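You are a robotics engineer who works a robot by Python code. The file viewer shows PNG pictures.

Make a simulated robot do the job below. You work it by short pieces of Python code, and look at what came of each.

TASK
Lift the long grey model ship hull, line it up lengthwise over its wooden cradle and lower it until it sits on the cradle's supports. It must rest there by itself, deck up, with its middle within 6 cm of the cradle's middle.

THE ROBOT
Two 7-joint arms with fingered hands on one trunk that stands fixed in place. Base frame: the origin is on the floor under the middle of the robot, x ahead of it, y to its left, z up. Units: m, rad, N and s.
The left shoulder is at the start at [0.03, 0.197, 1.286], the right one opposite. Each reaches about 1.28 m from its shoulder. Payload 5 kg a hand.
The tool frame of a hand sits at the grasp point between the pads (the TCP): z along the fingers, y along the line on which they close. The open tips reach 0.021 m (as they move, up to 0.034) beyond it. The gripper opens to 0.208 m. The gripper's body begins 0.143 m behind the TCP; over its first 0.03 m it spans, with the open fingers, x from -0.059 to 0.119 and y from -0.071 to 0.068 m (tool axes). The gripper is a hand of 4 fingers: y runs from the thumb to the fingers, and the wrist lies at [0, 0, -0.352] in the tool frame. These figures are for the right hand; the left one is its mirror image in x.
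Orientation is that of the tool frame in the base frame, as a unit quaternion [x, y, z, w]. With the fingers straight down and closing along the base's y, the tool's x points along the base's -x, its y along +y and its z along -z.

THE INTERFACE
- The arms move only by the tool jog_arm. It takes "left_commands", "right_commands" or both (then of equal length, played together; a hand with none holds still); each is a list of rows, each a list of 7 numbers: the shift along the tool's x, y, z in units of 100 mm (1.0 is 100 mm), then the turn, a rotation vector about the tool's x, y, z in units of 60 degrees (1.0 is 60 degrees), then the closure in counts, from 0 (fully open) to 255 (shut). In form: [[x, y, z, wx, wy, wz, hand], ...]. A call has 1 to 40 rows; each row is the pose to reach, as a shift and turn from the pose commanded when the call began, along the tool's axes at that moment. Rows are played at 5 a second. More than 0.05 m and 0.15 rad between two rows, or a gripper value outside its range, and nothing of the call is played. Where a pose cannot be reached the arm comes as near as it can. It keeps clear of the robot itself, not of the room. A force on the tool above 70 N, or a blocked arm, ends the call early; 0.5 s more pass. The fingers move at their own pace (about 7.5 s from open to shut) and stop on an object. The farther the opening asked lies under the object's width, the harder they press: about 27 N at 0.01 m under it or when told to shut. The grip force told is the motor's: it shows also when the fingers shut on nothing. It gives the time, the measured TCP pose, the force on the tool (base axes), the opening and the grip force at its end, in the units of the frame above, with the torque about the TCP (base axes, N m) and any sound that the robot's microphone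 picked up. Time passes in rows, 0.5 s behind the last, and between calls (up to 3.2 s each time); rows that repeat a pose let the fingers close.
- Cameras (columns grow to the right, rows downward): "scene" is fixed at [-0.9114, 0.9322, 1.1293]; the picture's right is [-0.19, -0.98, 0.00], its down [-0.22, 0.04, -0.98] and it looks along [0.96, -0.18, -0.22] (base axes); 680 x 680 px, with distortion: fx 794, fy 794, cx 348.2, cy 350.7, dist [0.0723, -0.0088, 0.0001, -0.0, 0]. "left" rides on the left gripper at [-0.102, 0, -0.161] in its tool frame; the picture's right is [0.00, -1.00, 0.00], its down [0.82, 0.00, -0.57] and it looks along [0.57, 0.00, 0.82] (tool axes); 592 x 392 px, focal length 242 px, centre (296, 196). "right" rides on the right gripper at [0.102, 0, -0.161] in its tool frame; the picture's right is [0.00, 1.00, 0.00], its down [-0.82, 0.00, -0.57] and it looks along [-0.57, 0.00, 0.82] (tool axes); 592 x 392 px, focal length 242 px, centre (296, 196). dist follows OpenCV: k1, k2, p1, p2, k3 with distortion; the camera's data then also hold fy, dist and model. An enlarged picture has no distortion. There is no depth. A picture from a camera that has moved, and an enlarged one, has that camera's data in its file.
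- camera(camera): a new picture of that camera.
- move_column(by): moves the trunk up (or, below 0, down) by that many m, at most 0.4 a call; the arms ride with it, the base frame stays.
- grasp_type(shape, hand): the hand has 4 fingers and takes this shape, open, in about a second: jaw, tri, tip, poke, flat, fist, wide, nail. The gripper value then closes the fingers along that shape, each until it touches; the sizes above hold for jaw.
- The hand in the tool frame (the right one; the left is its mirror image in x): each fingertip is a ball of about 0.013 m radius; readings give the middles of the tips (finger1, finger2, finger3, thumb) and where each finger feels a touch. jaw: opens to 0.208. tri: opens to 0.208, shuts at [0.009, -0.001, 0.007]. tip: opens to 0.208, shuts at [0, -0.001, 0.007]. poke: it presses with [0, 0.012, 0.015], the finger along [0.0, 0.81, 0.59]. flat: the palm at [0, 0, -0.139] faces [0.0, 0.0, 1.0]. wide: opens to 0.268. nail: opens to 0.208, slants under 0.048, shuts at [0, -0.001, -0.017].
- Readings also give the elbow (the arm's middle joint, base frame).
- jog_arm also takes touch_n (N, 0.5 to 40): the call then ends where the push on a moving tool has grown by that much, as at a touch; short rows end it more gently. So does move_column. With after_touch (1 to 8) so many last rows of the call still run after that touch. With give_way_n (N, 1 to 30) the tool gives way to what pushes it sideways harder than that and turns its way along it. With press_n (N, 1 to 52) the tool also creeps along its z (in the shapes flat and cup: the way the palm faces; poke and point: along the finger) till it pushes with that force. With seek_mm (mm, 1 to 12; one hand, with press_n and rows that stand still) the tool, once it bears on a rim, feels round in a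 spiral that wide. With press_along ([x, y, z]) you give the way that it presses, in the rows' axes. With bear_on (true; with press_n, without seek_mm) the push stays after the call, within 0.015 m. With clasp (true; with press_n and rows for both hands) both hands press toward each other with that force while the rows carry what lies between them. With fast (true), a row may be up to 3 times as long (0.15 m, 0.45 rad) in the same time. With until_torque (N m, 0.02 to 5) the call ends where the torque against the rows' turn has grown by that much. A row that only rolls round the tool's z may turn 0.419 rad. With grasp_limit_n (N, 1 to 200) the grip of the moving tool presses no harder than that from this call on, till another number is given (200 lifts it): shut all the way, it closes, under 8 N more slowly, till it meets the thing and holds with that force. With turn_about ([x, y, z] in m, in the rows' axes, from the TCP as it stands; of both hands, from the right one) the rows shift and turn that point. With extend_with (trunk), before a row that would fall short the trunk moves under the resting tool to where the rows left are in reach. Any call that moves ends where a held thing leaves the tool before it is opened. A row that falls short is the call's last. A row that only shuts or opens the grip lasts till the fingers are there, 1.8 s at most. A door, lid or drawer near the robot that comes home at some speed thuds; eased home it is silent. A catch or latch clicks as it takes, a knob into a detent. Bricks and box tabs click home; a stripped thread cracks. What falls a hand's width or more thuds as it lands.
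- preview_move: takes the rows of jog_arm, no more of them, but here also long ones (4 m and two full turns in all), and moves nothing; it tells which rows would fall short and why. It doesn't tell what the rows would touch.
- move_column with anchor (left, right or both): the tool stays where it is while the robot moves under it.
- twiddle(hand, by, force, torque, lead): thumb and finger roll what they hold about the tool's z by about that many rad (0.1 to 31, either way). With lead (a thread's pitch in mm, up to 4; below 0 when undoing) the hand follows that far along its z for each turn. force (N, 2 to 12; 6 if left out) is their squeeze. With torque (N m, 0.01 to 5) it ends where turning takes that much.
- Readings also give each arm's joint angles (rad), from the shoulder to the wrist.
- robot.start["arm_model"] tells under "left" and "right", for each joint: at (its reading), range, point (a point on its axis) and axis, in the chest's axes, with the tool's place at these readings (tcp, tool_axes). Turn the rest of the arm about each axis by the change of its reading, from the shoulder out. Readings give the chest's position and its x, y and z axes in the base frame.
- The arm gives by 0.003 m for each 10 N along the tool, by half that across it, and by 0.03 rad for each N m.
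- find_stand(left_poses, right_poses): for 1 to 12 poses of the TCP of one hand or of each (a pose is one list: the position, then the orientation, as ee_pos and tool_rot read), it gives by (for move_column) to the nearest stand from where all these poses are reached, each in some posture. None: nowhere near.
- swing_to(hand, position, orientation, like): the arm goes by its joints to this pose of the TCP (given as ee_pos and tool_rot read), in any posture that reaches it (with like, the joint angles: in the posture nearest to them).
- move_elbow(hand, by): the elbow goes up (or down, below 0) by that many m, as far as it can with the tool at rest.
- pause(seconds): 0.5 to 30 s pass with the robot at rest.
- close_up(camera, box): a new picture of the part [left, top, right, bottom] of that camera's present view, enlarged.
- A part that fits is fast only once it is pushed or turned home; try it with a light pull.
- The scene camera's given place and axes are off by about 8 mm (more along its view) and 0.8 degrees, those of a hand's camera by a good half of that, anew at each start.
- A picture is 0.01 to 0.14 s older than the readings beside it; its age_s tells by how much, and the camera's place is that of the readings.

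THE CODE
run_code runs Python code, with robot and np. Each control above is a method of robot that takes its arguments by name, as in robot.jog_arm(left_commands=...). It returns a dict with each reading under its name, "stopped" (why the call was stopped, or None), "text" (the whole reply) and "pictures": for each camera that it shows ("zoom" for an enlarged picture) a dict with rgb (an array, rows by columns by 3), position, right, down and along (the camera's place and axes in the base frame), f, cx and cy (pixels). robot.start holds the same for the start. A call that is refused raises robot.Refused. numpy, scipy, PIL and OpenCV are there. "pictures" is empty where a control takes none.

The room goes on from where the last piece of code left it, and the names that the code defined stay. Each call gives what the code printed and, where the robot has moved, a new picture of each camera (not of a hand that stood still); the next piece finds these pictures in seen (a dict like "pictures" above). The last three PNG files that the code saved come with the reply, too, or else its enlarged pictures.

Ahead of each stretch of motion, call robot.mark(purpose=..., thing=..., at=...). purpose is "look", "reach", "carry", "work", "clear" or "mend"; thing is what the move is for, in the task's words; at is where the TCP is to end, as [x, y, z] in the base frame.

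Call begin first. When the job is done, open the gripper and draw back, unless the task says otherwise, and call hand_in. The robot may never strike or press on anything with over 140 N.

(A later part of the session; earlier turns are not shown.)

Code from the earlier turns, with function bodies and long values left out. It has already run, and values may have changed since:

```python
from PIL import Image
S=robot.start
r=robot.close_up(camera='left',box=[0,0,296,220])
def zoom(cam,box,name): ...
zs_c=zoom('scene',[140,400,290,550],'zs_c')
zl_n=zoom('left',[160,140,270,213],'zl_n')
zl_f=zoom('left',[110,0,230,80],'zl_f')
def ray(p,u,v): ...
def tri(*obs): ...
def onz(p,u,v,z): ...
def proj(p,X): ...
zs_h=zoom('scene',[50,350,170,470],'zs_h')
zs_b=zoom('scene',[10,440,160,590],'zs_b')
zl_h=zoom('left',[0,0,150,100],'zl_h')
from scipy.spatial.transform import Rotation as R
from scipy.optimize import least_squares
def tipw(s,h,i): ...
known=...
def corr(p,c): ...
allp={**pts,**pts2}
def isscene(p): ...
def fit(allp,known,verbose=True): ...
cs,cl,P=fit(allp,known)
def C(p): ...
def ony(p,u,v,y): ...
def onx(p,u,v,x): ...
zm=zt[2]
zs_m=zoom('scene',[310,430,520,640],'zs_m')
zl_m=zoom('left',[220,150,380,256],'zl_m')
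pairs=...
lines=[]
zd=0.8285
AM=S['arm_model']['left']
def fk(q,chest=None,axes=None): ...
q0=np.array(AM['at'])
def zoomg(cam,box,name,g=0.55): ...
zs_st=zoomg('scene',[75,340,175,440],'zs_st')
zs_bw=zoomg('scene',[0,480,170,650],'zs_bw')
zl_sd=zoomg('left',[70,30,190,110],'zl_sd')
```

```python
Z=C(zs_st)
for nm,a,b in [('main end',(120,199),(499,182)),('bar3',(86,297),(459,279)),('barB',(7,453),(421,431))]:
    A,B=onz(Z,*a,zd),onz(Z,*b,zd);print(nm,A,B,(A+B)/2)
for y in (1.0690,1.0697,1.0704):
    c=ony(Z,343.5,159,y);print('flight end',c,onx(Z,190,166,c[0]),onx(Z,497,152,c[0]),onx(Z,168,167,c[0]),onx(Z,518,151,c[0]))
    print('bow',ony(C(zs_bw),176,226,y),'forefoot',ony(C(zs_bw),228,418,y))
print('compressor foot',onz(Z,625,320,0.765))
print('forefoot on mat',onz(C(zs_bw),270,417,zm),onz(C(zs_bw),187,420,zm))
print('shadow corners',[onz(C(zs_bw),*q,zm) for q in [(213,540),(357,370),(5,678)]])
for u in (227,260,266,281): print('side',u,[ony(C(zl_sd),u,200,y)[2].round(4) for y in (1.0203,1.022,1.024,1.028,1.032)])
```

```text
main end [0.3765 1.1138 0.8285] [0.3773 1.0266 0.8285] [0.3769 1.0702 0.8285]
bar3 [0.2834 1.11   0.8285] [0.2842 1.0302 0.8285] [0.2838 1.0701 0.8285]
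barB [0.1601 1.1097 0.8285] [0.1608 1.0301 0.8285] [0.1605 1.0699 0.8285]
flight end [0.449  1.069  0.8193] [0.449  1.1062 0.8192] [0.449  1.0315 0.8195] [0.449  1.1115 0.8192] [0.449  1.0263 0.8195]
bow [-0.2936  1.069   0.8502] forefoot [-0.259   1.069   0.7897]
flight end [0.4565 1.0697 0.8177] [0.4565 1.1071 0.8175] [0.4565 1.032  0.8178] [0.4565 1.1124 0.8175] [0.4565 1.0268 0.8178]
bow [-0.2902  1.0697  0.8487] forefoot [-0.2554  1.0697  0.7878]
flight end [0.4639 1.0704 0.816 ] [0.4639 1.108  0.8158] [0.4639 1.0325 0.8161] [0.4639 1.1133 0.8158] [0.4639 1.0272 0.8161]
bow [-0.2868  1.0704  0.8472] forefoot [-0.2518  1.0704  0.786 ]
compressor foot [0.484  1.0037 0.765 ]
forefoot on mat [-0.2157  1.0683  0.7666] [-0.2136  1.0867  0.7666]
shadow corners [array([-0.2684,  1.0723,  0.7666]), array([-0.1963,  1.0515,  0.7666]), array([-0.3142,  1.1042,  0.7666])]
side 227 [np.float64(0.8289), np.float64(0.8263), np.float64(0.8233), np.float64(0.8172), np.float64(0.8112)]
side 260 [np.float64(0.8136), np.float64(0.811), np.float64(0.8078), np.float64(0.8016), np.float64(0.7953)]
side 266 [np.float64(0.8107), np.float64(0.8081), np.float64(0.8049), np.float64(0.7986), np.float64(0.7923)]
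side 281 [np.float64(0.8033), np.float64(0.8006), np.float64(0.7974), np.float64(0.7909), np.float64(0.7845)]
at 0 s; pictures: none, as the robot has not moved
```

```python
Rdown=R.from_quat([0,1,0,0])
lo,hi=np.array(AM['range']).T
def ik(pos,Rt,q_init,elbow_x):
    def res(q):
        p,Rm,ps=fk(q)
        return np.concatenate([(p-pos)*100,R.from_matrix(Rm@Rt.as_matrix().T).as_rotvec()*30,[(ps[3][0]-elbow_x)*10],(q-q_init)*0.01])
    s=least_squares(res,q_init,bounds=(lo+0.02,hi-0.02));return s.x
def lampclear(ps):
    # lamp as an upright cylinder r=0.065 from z=1.29 up, at its nearest plausible place
    best=9
    for a,b in ((ps[3],ps[4]),(ps[4],ps[5]),(ps[5],ps[6])):
        for t in np.linspace(0,1,25):
            X=a+(b-a)*t
            dr=max(np.hypot(X[0]+0.07,X[1]-0.789)-0.062,0);dz=max(1.29-X[2],0)
            best=min(best,np.hypot(dr,dz))
    return best-0.047
for tgt,ex in [((0.088,1.07,0.90),0.06),((0.088,1.07,0.90),0.19),((0.085,0.95,0.93),0.22),((0.088,1.07,0.82),0.17),((0.029,0.9345,0.88),0.03),((0.029,0.9345,0.88),0.2),((0.029,0.9345,0.84),0.2),((0.05,0.9345,0.95),0.22)]:
    q=ik(np.array(tgt),Rdown,q0,ex);p,Rm,ps=fk(q)
    print(tgt,ex,q.round(2),'elbow',ps[3],'clear',round(lampclear(ps),3))
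qpre=ik(np.array((0.088,1.06,0.90)),Rdown,q0,0.19)
for t in np.linspace(0,1,11):
    p,Rm,ps=fk(q0+(qpre-q0)*t);print(round(t,1),p,'wrist',ps[5],'tilt',np.degrees(R.from_matrix(Rm@Rdown.as_matrix().T).as_rotvec()).round(1),round(lampclear(ps),3))
```

```text
(0.088, 1.07, 0.9) 0.06 [ 1.49  0.86 -0.02  0.84 -0.01  1.1   0.07] elbow [0.06   0.6584 1.4154] clear 0.029
(0.088, 1.07, 0.9) 0.19 [ 1.1   1.1  -1.25  0.84  1.13  1.33 -0.33] elbow [0.19   0.6469 1.3387] clear 0.131
(0.085, 0.95, 0.93) 0.22 [ 0.89  0.76 -1.02  1.42  0.8   1.   -0.43] elbow [0.22   0.5852 1.4957] clear 0.099
(0.088, 1.07, 0.82) 0.17 [ 1.17  1.14 -1.05  0.79  1.    1.2  -0.28] elbow [0.17  0.656 1.309] clear 0.123
(0.029, 0.9345, 0.88) 0.03 [ 1.57  0.59  0.    1.47  0.    0.73 -0.  ] elbow [0.03   0.6085 1.5331] clear -0.009
(0.029, 0.9345, 0.88) 0.2 [ 0.98  0.8  -0.97  1.47  0.87  0.93 -0.57] elbow [0.2    0.6047 1.4748] clear 0.053
(0.029, 0.9345, 0.84) 0.2 [ 1.01  0.85 -0.94  1.46  0.91  0.89 -0.59] elbow [0.2    0.6157 1.4491] clear 0.059
(0.05, 0.9345, 0.95) 0.22 [ 0.87  0.75 -1.11  1.48  0.85  1.03 -0.53] elbow [0.22   0.5792 1.5065] clear 0.068
0.0 [0.0411 0.759  1.0609] wrist [0.0406 0.7586 1.4131] tilt [ 0.1 -0.1  0. ] 0.006
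0.1 [0.0257 0.7907 1.0438] wrist [0.0195 0.8011 1.3958] tilt [-1.7 -0.9  4.8] -0.019
0.2 [0.0106 0.8231 1.0269] wrist [0.0003 0.8401 1.3786] tilt [-2.9 -1.5  8.8] -0.03
0.3 [-0.0029  0.8563  1.0107] wrist [-0.0153  0.8762  1.3621] tilt [-3.4 -1.7 11.9] -0.032
0.4 [-0.0132  0.8901  0.9956] wrist [-0.0258  0.9096  1.347 ] tilt [-3.4 -1.7 14. ] -0.025
0.5 [-0.0186  0.9242  0.9816] wrist [-0.0298  0.9409  1.3332] tilt [-2.9 -1.5 14.9] -0.011
0.6 [-0.0171  0.958   0.9683] wrist [-0.0257  0.9703  1.3202] tilt [-2.2 -1.1 14.5] 0.009
0.7 [-0.0069  0.9904  0.9549] wrist [-0.0124  0.9976  1.307 ] tilt [-1.3 -0.8 12.9] 0.033
0.8 [0.0135 1.0197 0.9401] wrist [0.0108 1.0224 1.2922] tilt [-0.5 -0.4  9.9] 0.062
0.9 [0.0451 1.0439 0.9223] wrist [0.0444 1.0437 1.2745] tilt [ 0.  -0.1  5.5] 0.093
1.0 [0.088 1.06  0.9  ] wrist [0.088  1.0601 1.2522] tilt [0. 0. 0.] 0.127
at 0 s; pictures: none, as the robot has not moved
```

```python
for tgt,ex in [((0.09,0.86,0.97),0.2),((0.09,0.86,0.97),0.24),((0.10,0.86,0.97),0.24),((0.10,0.88,0.96),0.22),((0.11,0.90,0.95),0.22),((0.11,0.93,0.94),0.2),((0.10,0.84,0.97),0.26)]:
    q=ik(np.array(tgt),Rdown,q0,ex)
    out=[];wx=[]
    for t in np.linspace(0,1,11):
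        p,Rm,ps=fk(q0+(q-q0)*t);out.append(lampclear(ps));wx.append(ps[5][0])
    print(tgt,ex,q.round(2),ps[3],'\n  clear',np.round(out,3),'\n  wx',np.round(wx,3))
def rows_for(cur_p,cur_R,poses,grips):
    rows=[]
    for (p,Rt),g in zip(poses,grips):
        d=cur_R.inv().apply(np.array(p)-cur_p)/0.1
        w=(cur_R.inv()*Rt).as_rotvec()/(np.pi/3)
        rows.append([*map(float,d),*map(float,w),float(g)])
    return rows
pv=robot.preview_move(left_commands=rows_for(np.array(S['left_ee_pos']),R.from_quat(S['left_tool_rot']),[((0.088,1.07,0.9),Rdown),((0.088,1.07,0.82),Rdown),((0.088,1.07,0.89),Rdown),((0.029,0.9345,0.89),Rdown),((0.029,0.9345,0.84),Rdown)],[0]*5))
print(pv['text'])
```

```text
(0.09, 0.86, 0.97) 0.2 [ 0.74  0.53 -1.01  1.72  0.63  0.84 -0.39] [0.2    0.5256 1.5923] 
  clear [ 0.006  0.    -0.002 -0.002  0.001  0.007  0.014  0.024  0.036  0.05
  0.066] 
  wx [0.041 0.038 0.036 0.037 0.039 0.042 0.048 0.055 0.064 0.076 0.09 ]
(0.09, 0.86, 0.97) 0.24 [ 0.65  0.63 -1.18  1.72  0.79  0.91 -0.5 ] [0.24   0.5234 1.5693] 
  clear [ 0.006 -0.003 -0.008 -0.009 -0.007 -0.002  0.006  0.017  0.03   0.047
  0.066] 
  wx [0.041 0.035 0.031 0.03  0.03  0.033 0.038 0.046 0.057 0.072 0.09 ]
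(0.1, 0.86, 0.97) 0.24 [ 0.64  0.62 -1.16  1.71  0.77  0.9  -0.47] [0.24   0.521  1.5719] 
  clear [ 0.006 -0.002 -0.006 -0.006 -0.003  0.004  0.012  0.024  0.038  0.055
  0.075] 
  wx [0.041 0.036 0.033 0.033 0.035 0.039 0.045 0.054 0.066 0.081 0.1  ]
(0.1, 0.88, 0.96) 0.22 [ 0.74  0.61 -1.04  1.65  0.7   0.88 -0.41] [0.22   0.5372 1.567 ] 
  clear [ 0.006 -0.001 -0.004 -0.003  0.001  0.008  0.018  0.031  0.046  0.063
  0.083] 
  wx [0.041 0.037 0.035 0.035 0.037 0.041 0.047 0.056 0.068 0.082 0.1  ]
(0.11, 0.9, 0.95) 0.22 [ 0.79  0.64 -0.99  1.58  0.69  0.9  -0.38] [0.22   0.5496 1.5512] 
  clear [ 0.006 -0.001 -0.003 -0.001  0.004  0.013  0.025  0.039  0.057  0.077
  0.099] 
  wx [0.041 0.037 0.036 0.036 0.038 0.043 0.051 0.061 0.074 0.09  0.11 ]
(0.11, 0.93, 0.94) 0.2 [ 0.9   0.65 -0.87  1.48  0.62  0.91 -0.31] [0.2    0.5704 1.536 ] 
  clear [ 0.006 -0.001 -0.002  0.001  0.007  0.016  0.029  0.044  0.062  0.083
  0.106] 
  wx [0.041 0.038 0.036 0.037 0.039 0.044 0.051 0.061 0.074 0.09  0.11 ]
(0.1, 0.84, 0.97) 0.26 [ 0.57  0.65 -1.26  1.78  0.84  0.91 -0.54] [0.26   0.5087 1.5703] 
  clear [ 0.006 -0.002 -0.006 -0.007 -0.005  0.     0.008  0.018  0.032  0.049
  0.069] 
  wx [0.041 0.035 0.033 0.032 0.033 0.037 0.044 0.053 0.065 0.081 0.1  ]
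every row is in reach
left fingertips at the last pose, as now bent (base frame): [[0.064, 1.051, 0.834], [0.027, 1.051, 0.834], [-0.01, 1.051, 0.834], [0.028, 0.814, 0.835]]
at 0 s; pictures: scene
```

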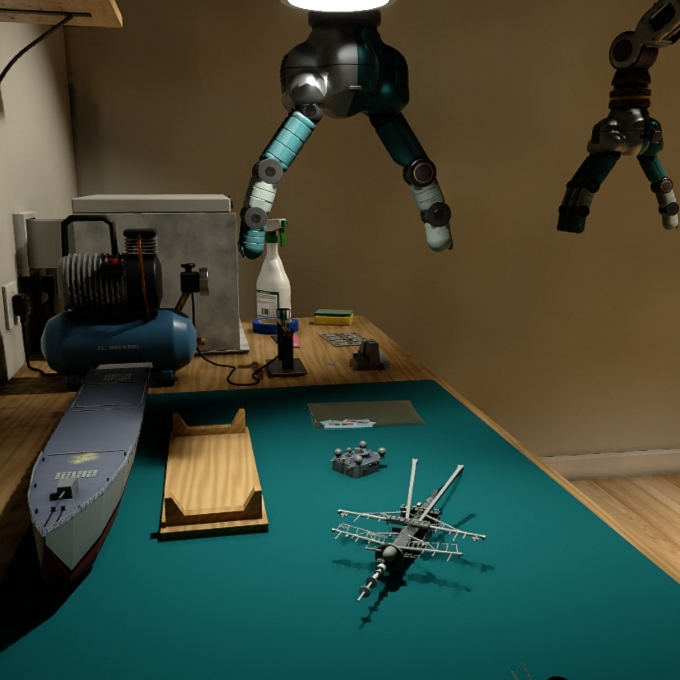

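```python
via=np.array((0.115,0.94,0.935))
qv=ik(via,Rdown,q0,0.18)
cl_=[lampclear(fk(q0+(qv-q0)*t)[2]) for t in np.linspace(0,1,11)]
print(qv,np.round(cl_,3))
assert min(cl_)>0.001
robot.mark(purpose='reach',thing='long grey model ship hull',at=[0.088,1.070,0.822])
r=robot.swing_to(hand='left',position=via.tolist(),orientation=[0,1,0,0],like=qv.tolist())
print(r['text'])
```

```text
[ 0.9774  0.635  -0.7393  1.4434  0.523   0.8897 -0.2366] [0.006 0.001 0.002 0.006 0.013 0.022 0.035 0.049 0.066 0.085 0.106]
Traceback (most recent call last):
  File "code15", line 5, in <module>
    assert min(cl_)>0.001
           ^^^^^^^^^^^^^^
AssertionError
at 0 s; pictures: none, as the robot has not moved
```

```python
via=np.array((0.12,0.94,0.935))
qv=ik(via,Rdown,q0,0.175)
cl_=[lampclear(fk(q0+(qv-q0)*t)[2]) for t in np.linspace(0,1,11)]
print(qv,np.round(cl_,3))
assert min(cl_)>0.001
robot.mark(purpose='reach',thing='long grey model ship hull',at=[0.088,1.070,0.822])
r=robot.swing_to(hand='left',position=via.tolist(),orientation=[0,1,0,0],like=qv.tolist())
print(r['text'])
```

```text
[ 0.9938  0.6246 -0.6992  1.4412  0.4863  0.8809 -0.2062] [0.006 0.002 0.003 0.008 0.015 0.025 0.038 0.052 0.069 0.088 0.108]
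time_s: 3.5
left_ee_pos: [0.1199, 0.9391, 0.9349]
left_tool_rot: [0.0, 1.0, 0.0, 0.002]
left_wrist_force: [-0.6, 0.3, 0.0]
left_moment: [0.04, -0.02, -0.02]
left_finger_gap: 0.2078
left_grip_force: 0.1
left_shape: jaw
left_fingertips: [[-0.0366, 0.1172, 0.0075], [-0.0004, 0.1174, 0.0075], [0.0369, 0.1166, 0.0077], [0.0001, -0.1205, 0.0058]]
left_joint angles: [0.988, 0.611, -0.707, 1.459, 0.492, 0.878, -0.218]
left_elbow: [0.169, 0.5739, 1.5456]
right_ee_pos: [0.7382, 0.0119, 1.0306]
right_tool_rot: [0.0, 1.0, -0.002, -0.002]
right_wrist_force: [-0.4, 0.9, 0.2]
right_moment: [0.02, -0.02, 0.03]
right_finger_gap: 0.2081
right_grip_force: 0.1
right_shape: jaw
right_fingertips: [[0.0367, 0.1167, 0.0091], [-0.0001, 0.1164, 0.0085], [-0.0365, 0.1162, 0.009], [0.0006, -0.1192, 0.0053]]
right_joint angles: [-0.368, 0.838, -0.087, 1.473, -0.326, 0.967, -1.059]
right_elbow: [0.3886, -0.1704, 1.6017]
trunk travel left (down, up): [-0.138, 0.352]
chest position: [0.0037, 0.0038, 1.2832]
chest axes: [[1.0, -0.0001, -0.0029], [0.0, 1.0, -0.0031], [0.0029, 0.0031, 1.0]]
at 4 s; pictures: scene, left
```

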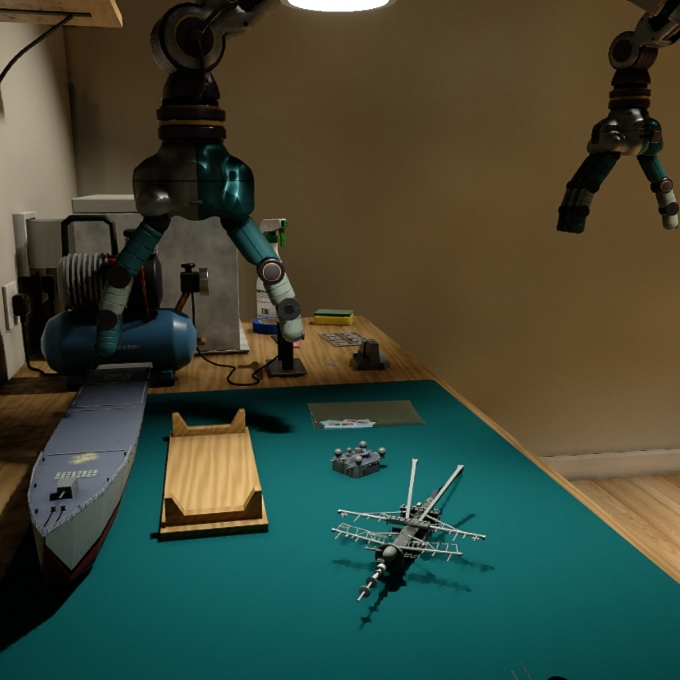

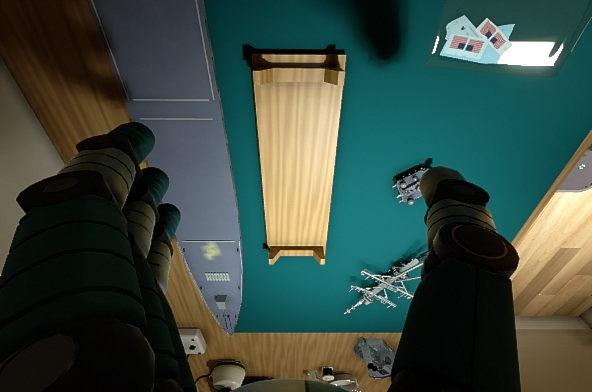

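```python
st=r
L1=seen['left'];print({a:b for a,b in L1.items() if a!='rgb'})
z1f=zoomg('left',[235,35,365,121],'z1f',0.8)
z1n=zoomg('left',[175,230,340,339],'z1n',0.8)
z1h=zoomg('left',[105,70,245,163],'z1h',0.6)
for k in P:
    print(k,[proj(C(z),P[k]).round(1) for z in (z1f,z1n,z1h)])
print('bow',proj(C(z1n),[-0.29,1.0697,0.8487]))
```

```text
{'position': array([0.2192, 0.9397, 1.0963]), 'right': array([ 0.0037, -1.    ,  0.0007]), 'down': array([-0.8219, -0.0027,  0.5697]), 'along': array([-0.5697, -0.0026, -0.8219]), 'f': 242.3, 'cx': 296.0, 'cy': 196.0, 'age_s': 0.085}
z1f 1103.6 277.8 733.4 (392, 592, 3)
z1n 869.5 434.1 -121.5 (392, 592, 3)
z1h 1021.5 806.0 531.1 (392, 592, 3)
near horn R outer front [array([ 406.2, 1048.5]), array([535.3, 126.7]), array([924.9, 822.7])]
near horn R inner front [array([ 389.2, 1048.5]), array([521.9, 126.8]), array([909.1, 822.8])]
near horn L outer front [array([ 154.7, 1048.9]), array([337.1, 127.1]), array([692.1, 823.1])]
near horn L inner front [array([ 172.1, 1048.8]), array([350.8, 127. ]), array([708.2, 823. ])]
near horn R outer back [array([ 409.1, 1024.8]), array([537.5, 108.1]), array([927.5, 800.8])]
near saddle R back [array([356.2, 984.1]), array([495.8,  76.1]), array([878.5, 763.2])]
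near saddle L back [array([205. , 983.7]), array([376.7,  75.7]), array([738.6, 762.8])]
base near R top [array([ 408.6, 1009.4]), array([537.2,  96. ]), array([927.1, 786.6])]
far sup R bottom front [array([472.4, 211.5]), array([ 587.4, -532.7]), array([986.1,  48. ])]
far horn L outer front [array([ 82.4, 233.6]), array([ 280.2, -515.3]), array([625.2,  68.5])]
barA L [array([-436.8,  388.1]), array([-128.9, -393.6]), array([144.5, 211.5])]
barA R [array([-106.4,  388.7]), array([ 131.4, -393.1]), array([450.4, 212. ])]
barB L [array([-466.8,  300.8]), array([-152.6, -462.3]), array([116.8, 130.7])]
barB R [array([-122.6,  302.6]), array([ 118.7, -460.9]), array([435.4, 132.3])]
side L [array([-489.4,  300.6]), array([-170.4, -462.5]), array([ 95.8, 130.5])]
side R [array([-101.2,  301.5]), array([ 135.5, -461.7]), array([455.2, 131.4])]
bow [195.5443 367.5492]
at 4 s; pictures: z1f.png, z1n.png, z1h.png
```

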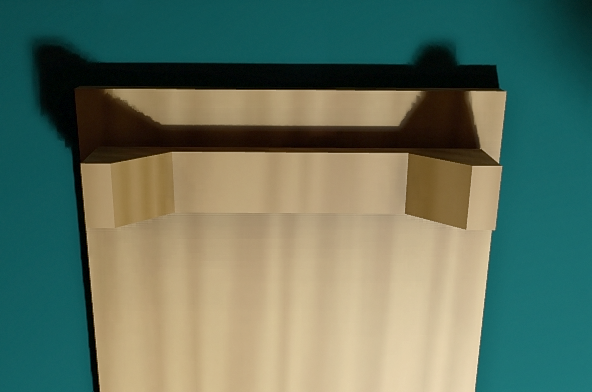

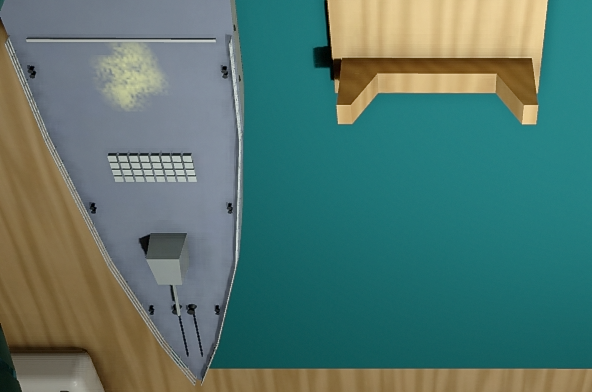

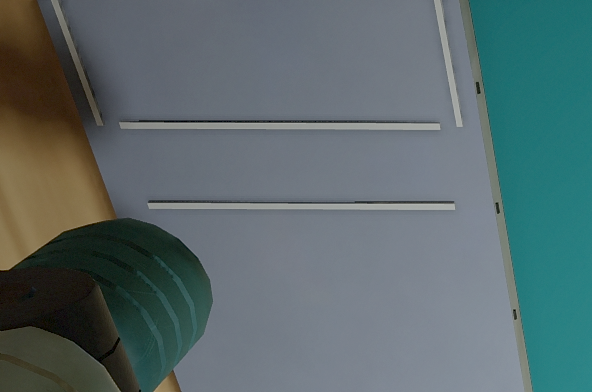

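```python
add={'near horn R outer front':(z1n,536,124),'near horn R inner front':(z1n,522.5,124),'near horn L outer front':(z1n,338,124),'near horn L inner front':(z1n,352,124),
'near horn R outer back':(z1n,538,105),'near saddle R back':(z1n,496,73.5),'near saddle L back':(z1n,378,73),'base near R top':(z1n,538.5,93),
'far horn L outer front':(z1f,87,228),'barA L':(z1h,149,206),'barA R':(z1h,455,207),'barB L':(z1h,120,126),'barB R':(z1h,440,127),'side L':(z1h,99.5,125),'side R':(z1h,459,126)}
allp2={k:tuple(v)+((add[k],) if k in add else ()) for k,v in allp.items()}
allp2['far horn R outer front']=((zs_c,473,52),(z1f,496,230))
allp2['far saddle L front']=((zs_c,217,135),(z1f,175,212))
allp2['far saddle R front']=((zs_c,411,123),(z1f,405,213))
allp2['base far R']=((zs_c,487,123),(z1f,506,91))
allp2['base far L']=((zs_c,137,144),(z1f,75,88))
allp2['bow']=((zs_bw,176,226),(z1n,197,386))
allp2['bar0 L']=((zs_b,173,67),(z1n,27,40))
allp2['bar0 R']=((zs_b,514,45),(z1n,216,41))
cs,cl,P=fit(allp2,known)
zd=P['barA L'][2]-0.0013
print('edges',[onz(C(z1h),*q,zd) for q in [(38,0),(116,215),(459,0),(526,391)]])
Z=C(zs_st)
for nm,a,b in [('main end',(120,199),(499,182)),('bar3',(86,297),(459,279))]:
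    A,B=onz(Z,*a,zd),onz(Z,*b,zd);print(nm,(A+B)/2)
print('stern',ony(Z,343.5,159,(A+B)[1]/2-0.0004))
print('mat',onx(C(zs_c),581,601,P['base near R top'][0]))
```

```text
cost 14.577965905275676 scene [-0.0068 -0.0016 -0.0131  0.0045 -0.0003 -0.0009] left [-0.0001 -0.0008 -0.0023  0.0054  0.0073  0.0043]
near horn R outer front [-0.1277  0.8842  0.8072]
near horn R inner front [-0.1276  0.8909  0.8072]
near horn L outer front [-0.1276  0.9838  0.8069]
near horn L inner front [-0.1276  0.9769  0.8069]
near horn R outer back [-0.1138  0.8841  0.8071]
near saddle R back [-0.1138  0.9034  0.7861]
near saddle L back [-0.1133  0.9644  0.786 ]
base near R top [-0.1408  0.8789  0.7753]
far sup R bottom front [0.1708 0.8842 0.7741]
far horn L outer front [0.1705 0.9837 0.8056]
barA L [0.1396 1.1086 0.8284]
barA R [0.1398 1.0289 0.8289]
barB L [0.1596 1.1086 0.8282]
barB R [0.1597 1.0289 0.8287]
side L [0.1597 1.1138 0.828 ]
side R [0.1599 1.024  0.8287]
far horn R outer front [0.1704 0.8837 0.8059]
far saddle L front [0.1706 0.9635 0.7834]
far saddle R front [0.1706 0.9037 0.7837]
base far R [0.1975 0.8787 0.7737]
base far L [0.1977 0.9885 0.7731]
bow [-0.2959  1.0685  0.8519]
bar0 L [-0.0428  1.1083  0.8327]
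bar0 R [-0.0429  1.0285  0.8333]
edges [array([0.1876, 1.118 , 0.8271]), array([0.137 , 1.1188, 0.8271]), array([0.188 , 1.0192, 0.8271]), array([0.0856, 1.0188, 0.8271])]
main end [0.3804 1.0692 0.8271]
bar3 [0.2876 1.0693 0.8271]
stern [0.4639 1.0689 0.8153]
mat [-0.1408  0.879   0.7651]
at 4 s; pictures: none, as the robot has not moved
```

```python
def bez(Ps,t):
    Ps=[np.array(p,float) for p in Ps]
    while len(Ps)>1: Ps=[a*(1-t)+b*t for a,b in zip(Ps[:-1],Ps[1:])]
    return Ps[0]
def path(Ps,n):
    ts=np.linspace(0,1,400);X=np.array([bez(Ps,t) for t in ts])
    s=np.r_[0,np.cumsum(np.linalg.norm(np.diff(X,axis=0),axis=1))];s/=s[-1]
    u=np.arange(1,n+1)/n;u=0.8*(3*u**2-2*u**3)+0.2*u
    return [bez(Ps,np.interp(a,s,ts)) for a in u]
def show(r):
    print('stopped',r['stopped'])
    print('\n'.join(l for l in r['text'].split('\n') if not l.startswith('right_') and not l.startswith('chest') and not l.startswith('trunk')))
cmd_p=via.copy();cmd_R=Rdown
G=np.array([0.089,1.0695,0.823])
pp=path([via,(0.098,1.06,0.93),(0.089,1.0695,0.94),G],15)
gr=[min(84,84*(i+1)/13) for i in range(15)]
for p,g in zip(pp,gr): print(p,round(g))
r=robot.jog_arm(left_commands=rows_for(cmd_p,cmd_R,[(p,Rdown) for p in pp],gr))
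cmd_p=G.copy();st=r;show(r)
```

```text
[0.1191 0.945  0.9348] 6
[0.1174 0.954  0.9345] 13
[0.115  0.9664 0.934 ] 19
[0.1121 0.9814 0.9335] 26
[0.1085 0.9986 0.9327] 32
[0.1045 1.0171 0.9312] 39
[0.0999 1.0362 0.9275] 45
[0.0952 1.0533 0.918 ] 52
[0.0919 1.0632 0.9012] 58
[0.0903 1.0671 0.8826] 65
[0.0895 1.0687 0.8652] 71
[0.0892 1.0692 0.8498] 78
[0.089  1.0694 0.8373] 84
[0.089  1.0695 0.8281] 84
[0.089  1.0695 0.823 ] 84
stopped None
time_s: 7.0
left_ee_pos: [0.0882, 1.0702, 0.8233]
left_tool_rot: [0.0, 1.0, -0.001, 0.0]
left_wrist_force: [0.1, -0.2, -0.1]
left_moment: [-0.02, -0.01, -0.03]
left_finger_gap: 0.1387
left_grip_force: 0.0
left_shape: jaw
left_fingertips: [[-0.0367, 0.0815, 0.0093], [0.0001, 0.0821, 0.0096], [0.037, 0.0821, 0.0089], [-0.0003, -0.0842, 0.0072]]
left_joint angles: [1.279, 1.004, -0.606, 0.824, 0.565, 1.08, -0.164]
left_elbow: [0.1256, 0.6608, 1.3579]
left joints allow a turn about the tool's z of: [3.142, -3.316]
at 7 s; pictures: scene, left
```

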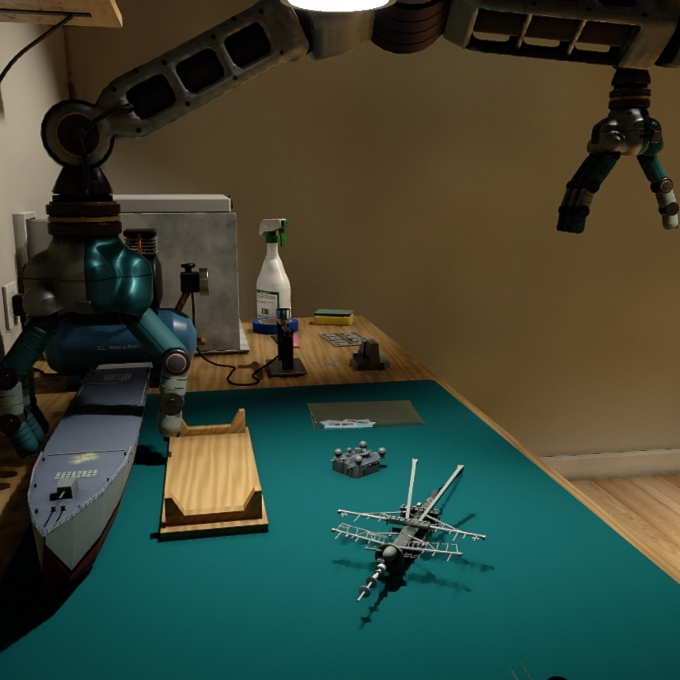

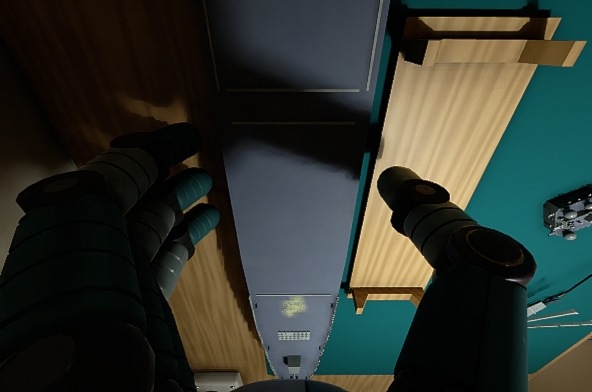

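```python
G2=np.array([0.089,1.0695,0.812])
robot.mark(purpose='reach',thing='long grey model ship hull',at=G2.tolist())
pp=[cmd_p+(G2-cmd_p)*a for a in (0.4,0.8,1,1)]
r=robot.jog_arm(left_commands=rows_for(cmd_p,cmd_R,[(p,Rdown) for p in pp],[91,98,105,170]),grasp_limit_n=25)
cmd_p=G2.copy();st=r;show(r)
```

```text
stopped None
time_s: 9.9
left_ee_pos: [0.0894, 1.0694, 0.8108]
left_tool_rot: [-0.001, 1.0, 0.0, 0.0]
left_wrist_force: [0.0, 0.9, -0.2]
left_moment: [0.08, 0.0, 0.02]
left_finger_gap: 0.0841
left_grip_force: 24.8
left_shape: jaw
left_fingertips: [[-0.0376, 0.0528, 0.0084], [0.0003, 0.0525, 0.008], [0.0368, 0.0534, 0.0077], [-0.0006, -0.0602, 0.0057]]
left_touch: [[-0.0369, 0.042, 0.0064], [0.0, 0.0433, 0.0065], [0.0373, 0.0432, 0.0063], [0.0001, -0.0485, 0.0005]]
left_joint angles: [1.281, 1.018, -0.6, 0.824, 0.569, 1.063, -0.164]
left_elbow: [0.1281, 0.6598, 1.3522]
left joints allow a turn about the tool's z of: [3.142, -3.316]
at 10 s; pictures: scene, left
```

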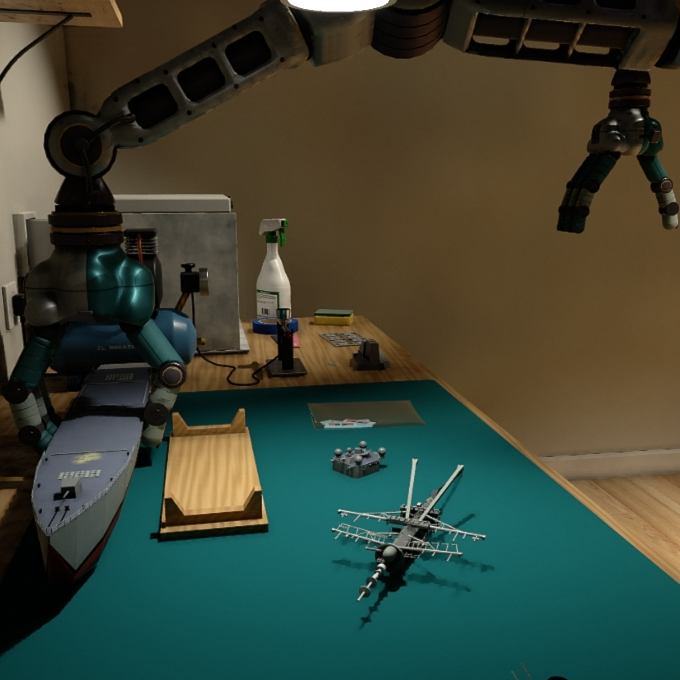

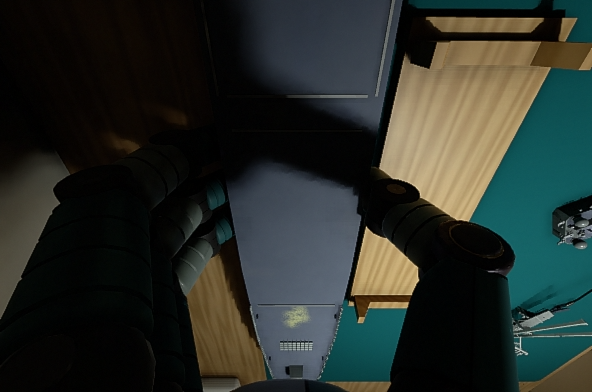

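```python
Lg=seen['left'];Sg=seen['scene'];stg=st
robot.mark(purpose='carry',thing='long grey model ship hull',at=[0.033,0.937,0.832])
U=np.array([0.083,1.0695,0.842])
pp=path([cmd_p,U],6)
r=robot.jog_arm(left_commands=rows_for(cmd_p,cmd_R,[(p,Rdown) for p in pp],[170]*6))
cmd_p=U.copy();st=r;show(r)
```

```text
stopped None
time_s: 11.7
left_ee_pos: [0.0826, 1.0686, 0.8424]
left_tool_rot: [-0.001, 1.0, -0.001, -0.001]
left_wrist_force: [0.3, -0.2, -4.5]
left_moment: [0.02, 0.04, 0.0]
left_finger_gap: 0.0802
left_grip_force: 24.7
left_shape: jaw
left_fingertips: [[-0.0364, 0.0509, 0.0086], [0.0005, 0.0501, 0.0097], [0.0376, 0.0506, 0.0072], [0.0006, -0.0579, 0.0052]]
left_touch: [[-0.0362, 0.0407, 0.0053], [0.0, 0.04, 0.006], [0.0371, 0.0397, 0.0053], [0.0001, -0.0459, 0.0039]]
left_joint angles: [1.276, 0.97, -0.606, 0.852, 0.555, 1.086, -0.171]
left_elbow: [0.1291, 0.6585, 1.3736]
left joints allow a turn about the tool's z of: [3.142, -3.316]
at 12 s; pictures: scene, left
```

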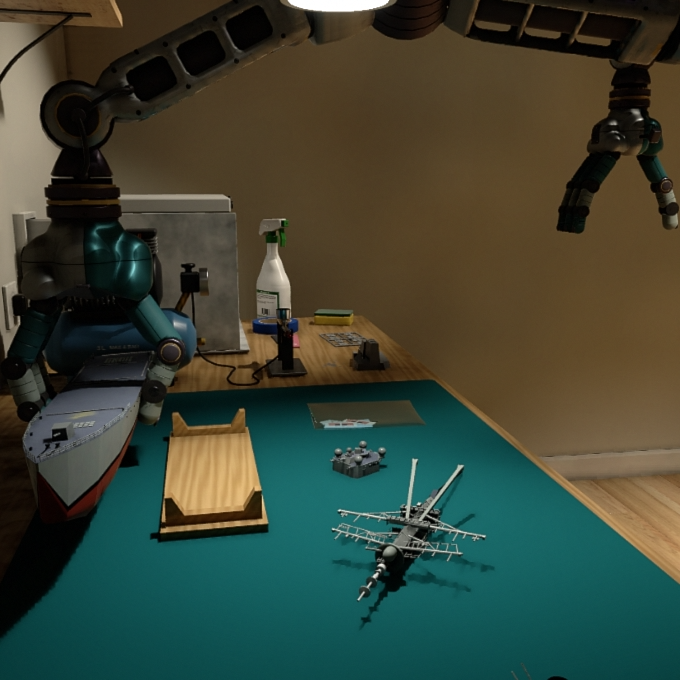

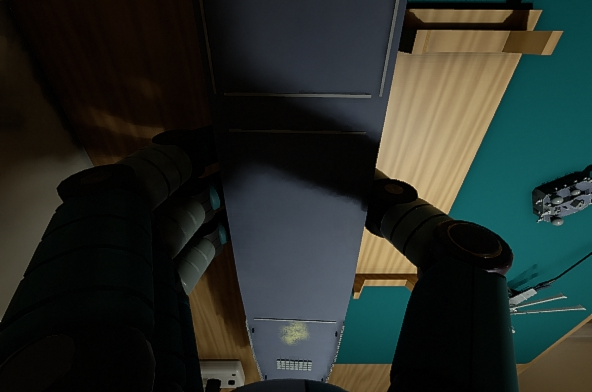

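```python
z2a=zoomg('left',[195,50,405,189],'z2a',0.45)
z2b=zoomg('left',[225,295,365,388],'z2b',0.7)
z2s=zoomg('scene',[0,335,200,535],'z2s',0.55)
```

```text
z2a 683.2 284.7 411.7 (392, 592, 3)
z2b 1021.5 300.2 -417.3 (392, 592, 3)
z2s 2716.6 1179.8 53.5 (680, 680, 3)
at 12 s; pictures: z2a.png, z2b.png, z2s.png
```

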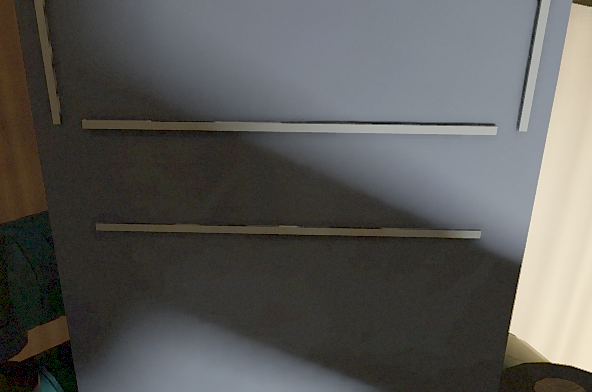

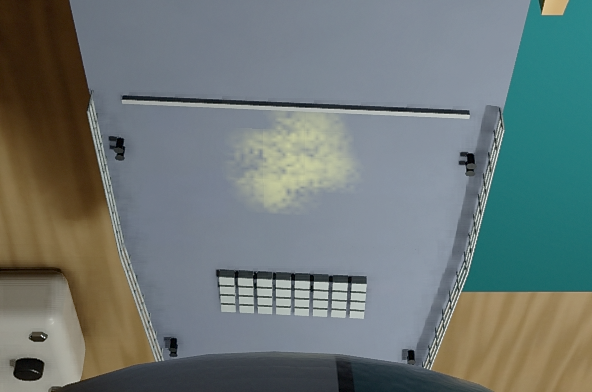

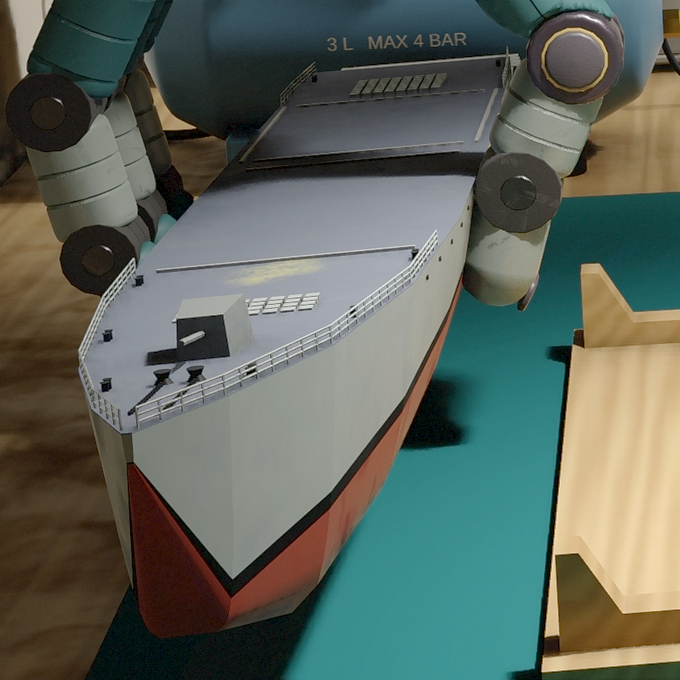

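```python
H0=np.array([0.083,1.0688,0.765])   # hull's keel middle as it lay
M={k:P[k]-H0 for k in ['barA L','barA R','barB L','barB R','side L','side R','bow','bar0 L','bar0 R']}
M['bar3 L']=onz(C(zs_st),86,297,zd+0.001)-H0;M['bar3 R']=onz(C(zs_st),459,279,zd+0.001)-H0
def hullpose(obs,x0):
    def res(x):
        Rm=R.from_rotvec(x[3:]);o=[]
        for k,p,u,v in obs:
            o+=list((proj(C(p),x[:3]+Rm.apply(M[k]))-(u,v))/p['f']/(0.0006 if isscene(p) else 0.002))
        return np.array(o)
    s=least_squares(res,np.r_[x0,0,0,0]);print('cost',round(s.cost,2),'keel mid',s.x[:3],'rot deg',np.degrees(s.x[3:]))
    return s.x[:3],R.from_rotvec(s.x[3:])
obs=[('barA L',z2a,96,227),('barA R',z2a,481,235),('barB L',z2a,83,124.5),('barB R',z2a,497,131),('side L',z2a,56,124),('side R',z2a,523,131),('bar0 L',z2b,122,102),('bar0 R',z2b,469,117),
('bow',z2s,127,433),('bar0 L',z2s,157,268),('bar0 R',z2s,414,246),('bar3 L',z2s,299,106),('bar3 R',z2s,486,90),('barB L',z2s,255,160),('barB R',z2s,463,142)]
hp,hR=hullpose(obs,H0)
hullpose(obs[:8],H0)
print('stern keel',hp+hR.apply([0.3,0,0]),hp+hR.apply([0.375,0,0]),'bow keel',hp+hR.apply([-0.28,0,0]))
print('in hand',hp-np.array(st['left_ee_pos']))
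```

```text
cost 46.22 keel mid [0.0764 1.0663 0.8059] rot deg [-1.6903  3.1981 -0.1507]
cost 0.53 keel mid [0.0765 1.0662 0.8059] rot deg [-2.2918  3.0757 -0.268 ]
stern keel [0.376  1.0653 0.7892] [0.4509 1.065  0.785 ] bow keel [-0.2031  1.0673  0.8215]
in hand [-0.0062 -0.0023 -0.0365]
at 12 s; pictures: none, as the robot has not moved
```

```python
for hpt,uv in (((0.1845,0.887,0.806),(432,42)),((0.1845,0.980,0.806),(48,37))):
    s=onz(C(z1f),*uv,0.7635);d=np.array(hpt)-s;print('light',s+d*(1.28-s[2])/d[2])
tp=np.array(st['left_ee_pos']);tR=R.from_quat(st['left_tool_rot'])
hR=R.from_rotvec(np.radians([-2.0,3.15,-0.2]))
rel_p=tR.inv().apply(hp-tp);rel_R=tR.inv()*hR
def tool_for(kp,kR):
    Rt=kR*rel_R.inv();return np.array(kp)-Rt.apply(rel_p),Rt
k0=cmd_p+cmd_R.apply(rel_p);kR0=cmd_R*rel_R
K1=np.array([0.030,0.9337,0.818])
n=18
kp=path([k0,k0+[-0.005,0,0.05],K1+[0,0,0.04],K1],n)
poses=[]
for i,k in enumerate(kp):
    a=min(1,(i+1)/8);a=3*a*a-2*a**3
    kR=R.from_rotvec(kR0.as_rotvec()*(1-a))
    poses.append(tool_for(k,kR));print(k,np.degrees(kR.as_rotvec()).round(1),poses[-1][0])
for ex in (0.08,0.1,0.12):
    q=ik(poses[-1][0],poses[-1][1],np.array(st['left_joint angles']),ex);print(ex,q.round(2),lampclear(fk(q)[2]))
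rows=rows_for(cmd_p,cmd_R,poses,[170]*n)
```

```text
light [-0.0735  0.7742  1.28  ]
light [-0.0813  0.8062  1.28  ]
[0.0765 1.0671 0.8086] [-1.8  2.9 -0.3] [0.0826 1.0693 0.8451]
[0.0757 1.066  0.8138] [-1.6  2.6 -0.3] [0.0815 1.068  0.8503]
[0.0741 1.0629 0.8202] [-1.3  2.1 -0.2] [0.0795 1.0647 0.8568]
[0.0716 1.0572 0.8267] [-0.9  1.5 -0.2] [0.0767 1.0588 0.8634]
[0.0685 1.0492 0.8326] [-0.6  1.  -0.1] [0.0733 1.0506 0.8693]
[0.0649 1.0394 0.8375] [-0.3  0.5 -0. ] [0.0693 1.0406 0.8742]
[0.061  1.0282 0.8412] [-0.1  0.1 -0. ] [0.0652 1.0293 0.878 ]
[0.0569 1.0162 0.8438] [-0.  0. -0.] [0.061  1.0172 0.8806]
[0.0527 1.0037 0.8453] [-0.  0. -0.] [0.0568 1.0048 0.8821]
[0.0485 0.9912 0.8457] [-0.  0. -0.] [0.0526 0.9922 0.8825]
[0.0445 0.9789 0.8451] [-0.  0. -0.] [0.0486 0.9799 0.8819]
[0.0407 0.9672 0.8434] [-0.  0. -0.] [0.0448 0.9682 0.8802]
[0.0373 0.9565 0.8406] [-0.  0. -0.] [0.0414 0.9576 0.8775]
[0.0343 0.9473 0.8367] [-0.  0. -0.] [0.0385 0.9484 0.8735]
[0.0321 0.9402 0.8317] [-0.  0. -0.] [0.0362 0.9412 0.8685]
[0.0306 0.9357 0.8261] [-0.  0. -0.] [0.0348 0.9368 0.8629]
[0.0301 0.934  0.8211] [-0.  0. -0.] [0.0342 0.935  0.8579]
[0.03   0.9337 0.818 ] [-0.  0. -0.] [0.0341 0.9347 0.8548]
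0.08 [ 1.37  0.63 -0.33  1.51  0.42  0.68 -0.32] 0.007001049947231525
0.1 [ 1.3   0.65 -0.44  1.51  0.52  0.71 -0.39] 0.014683379560977677
0.12 [ 1.23  0.67 -0.56  1.51  0.63  0.73 -0.46] 0.021401664503343173
at 12 s; pictures: none, as the robot has not moved
```

```python
K1=np.array([0.034,0.9337,0.815])
kp=path([k0,k0+[-0.005,0,0.05],K1+[0,0,0.04],K1],n)
poses=[]
for i,k in enumerate(kp):
    a=min(1,(i+1)/8);a=3*a*a-2*a**3
    poses.append(tool_for(k,R.from_rotvec(kR0.as_rotvec()*(1-a))))
robot.mark(purpose='carry',thing='long grey model ship hull',at=[0.038,0.935,0.822])
r=robot.jog_arm(left_commands=rows_for(cmd_p,cmd_R,poses,[170]*n))
cmd_p,cmd_R=poses[-1];st=r;show(r);print(cmd_p,cmd_R.as_quat())
```

```text
stopped None
time_s: 15.6
left_ee_pos: [0.0378, 0.9345, 0.8526]
left_tool_rot: [-0.002, 1.0, 0.013, 0.027]
left_wrist_force: [-0.2, 0.6, -4.5]
left_moment: [-0.01, 0.04, 0.0]
left_finger_gap: 0.0802
left_grip_force: 25.6
left_shape: jaw
left_fingertips: [[-0.0364, 0.0509, 0.0086], [0.0005, 0.0501, 0.0097], [0.0376, 0.0506, 0.0072], [0.0006, -0.0579, 0.0052]]
left_touch: [[-0.0365, 0.0409, 0.0056], [-0.0005, 0.04, 0.0062], [0.0369, 0.04, 0.0046], [0.0, -0.0469, 0.0026]]
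left_joint angles: [1.216, 0.668, -0.564, 1.518, 0.634, 0.733, -0.463]
left_elbow: [0.1218, 0.6128, 1.5081]
left joints allow a turn about the tool's z of: [3.665, -3.665]
[0.0381 0.9347 0.8518] [-0.0027  0.9995  0.0164  0.0265]
at 16 s; pictures: scene, left
```

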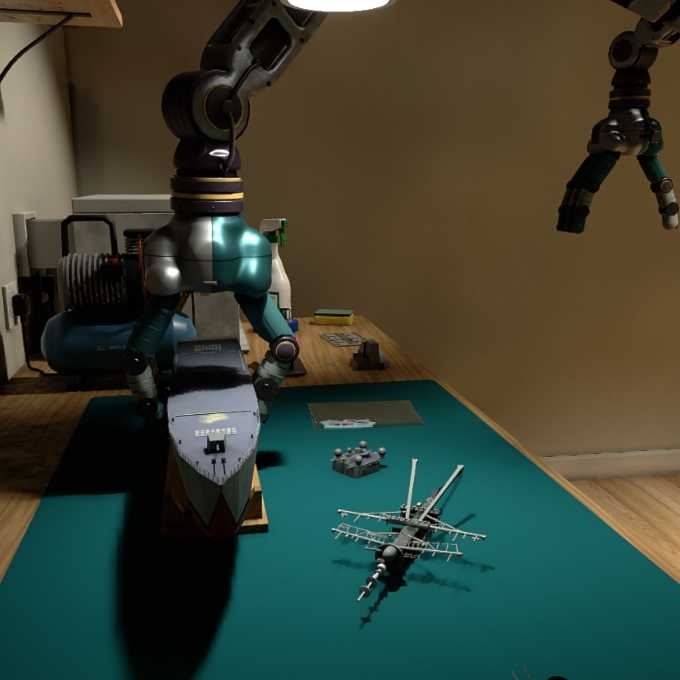

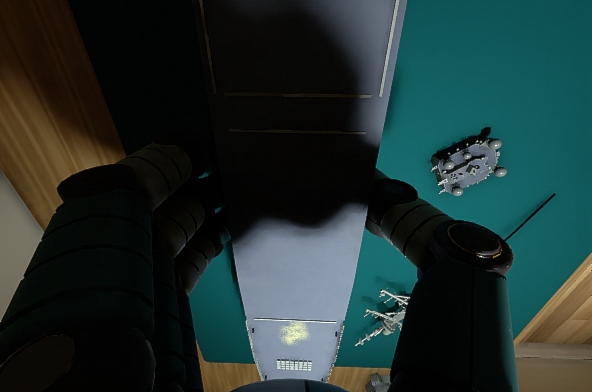

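```python
z3a=zoomg('left',[195,50,405,189],'z3a',0.45)
z3b=zoomg('left',[225,295,365,388],'z3b',0.7)
z3s=zoomg('scene',[105,330,325,550],'z3s',0.55)
for k in M: print(k,proj(C(z3s),K1+M[k]).round(1))
```

```text
z3a 683.2 284.7 411.7 (392, 592, 3)
z3b 1021.5 300.2 -417.3 (392, 592, 3)
z3s 2463.7 750.5 64.2 (680, 680, 3)
barA L [219.6 150.3]
barA R [413.2 140.3]
barB L [220.7 139. ]
barB R [410.7 129.6]
side L [208.  140.1]
side R [422.2 128.8]
bow [344.8 485.5]
bar0 L [208.8 268.6]
bar0 R [442.5 254.6]
bar3 L [225.9  76. ]
bar3 R [396.4  68.8]
at 16 s; pictures: z3a.png, z3b.png, z3s.png
```

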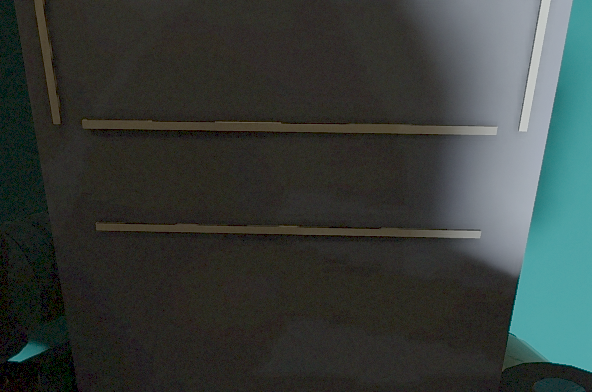

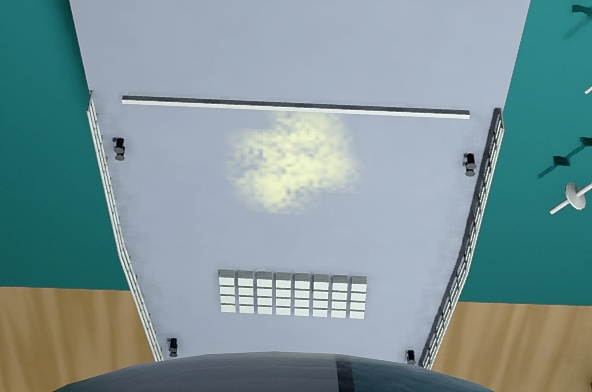

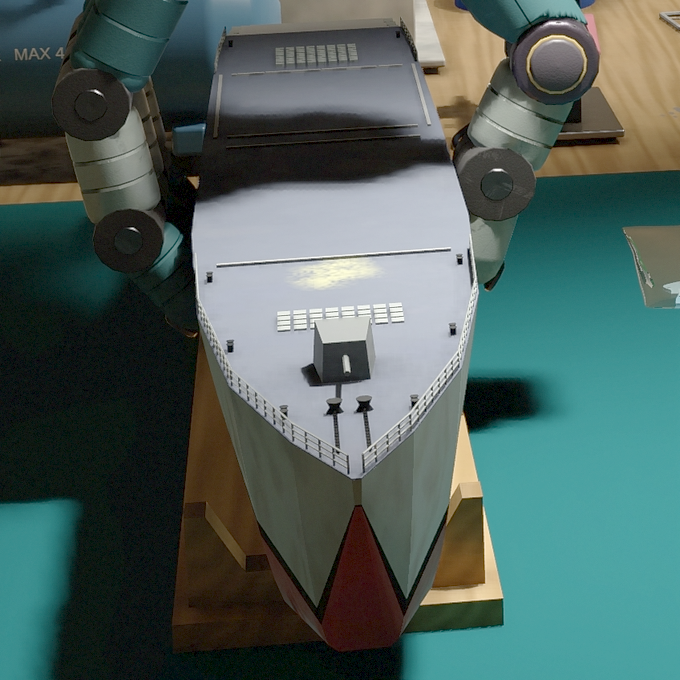

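```python
print([proj(C(z3s),P[k]).round(1) for k in ['near horn R outer front','near horn L outer front','base near R top']])
obs3=[('bow',z3s,356,478),('bar0 L',z3s,217,264),('bar0 R',z3s,451,248.5),('bar3 L',z3s,233,74),('bar3 R',z3s,403,65),('barB L',z3s,228,136),('barB R',z3s,417,125),('side L',z3s,215,137),('side R',z3s,429,125)]
obs3l=[(k,z3a if p is z2a else z3b,u,v) for k,p,u,v in obs[:8]]
hullpose(obs3l,K1)
hp3,hR3=hullpose(obs3+obs3l,K1)
dy=0.9338-hp3[1];print('dy',dy)
assert abs(dy)<0.005 and np.abs(np.degrees(hR3.as_rotvec()))[1:].max()<0.6
dz=[-0.003,-0.007,-0.012,-0.017,-0.021,-0.024,-0.026,-0.028,-0.0295,-0.031,-0.032,-0.033,-0.034,-0.035,-0.036,-0.037]
poses=[(cmd_p+[0,dy*min(1,(i+1)/3),z],cmd_R) for i,z in enumerate(dz)]
r=robot.jog_arm(left_commands=rows_for(cmd_p,cmd_R,poses,[170]*len(dz)),touch_n=3.0)
st=r;show(r)
```

```text
[array([482.3, 496.6]), array([184.2, 518.4]), array([503.1, 598. ])]
cost 0.52 keel mid [0.0322 0.9319 0.8162] rot deg [-0.6292 -0.113   0.0444]
cost 40.83 keel mid [0.0322 0.932  0.8167] rot deg [-0.0616  0.07    0.1115]
dy 0.0017675260129610404
stopped stopped in row 13 (left hand): the force on the tool changed by as much as was asked; the commanded pose now lies on the row's line, as far along as the tool got
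time_s: 18.7
left_ee_pos: [0.0374, 0.9358, 0.8226]
left_tool_rot: [-0.001, 1.0, 0.017, 0.025]
left_wrist_force: [0.1, -0.1, -3.2]
left_moment: [0.02, 0.07, -0.01]
left_finger_gap: 0.0802
left_grip_force: 25.3
left_shape: jaw
left_fingertips: [[-0.0364, 0.0509, 0.0086], [0.0, 0.0499, 0.0082], [0.0376, 0.0506, 0.0072], [0.0006, -0.0579, 0.0052]]
left_touch: [[-0.0365, 0.0409, 0.006], [0.0004, 0.0401, 0.0061], [0.0369, 0.0397, 0.0046], [-0.0001, -0.0458, 0.0024]]
left_joint angles: [1.239, 0.714, -0.536, 1.503, 0.66, 0.695, -0.48]
left_elbow: [0.1211, 0.6229, 1.4886]
left joints allow a turn about the tool's z of: [3.665, -3.665]
stopped in row 13 (left hand): the force on the tool changed by as much as was asked; the commanded pose now lies on the row's line, as far along as the tool got
at 19 s; pictures: scene, left
```

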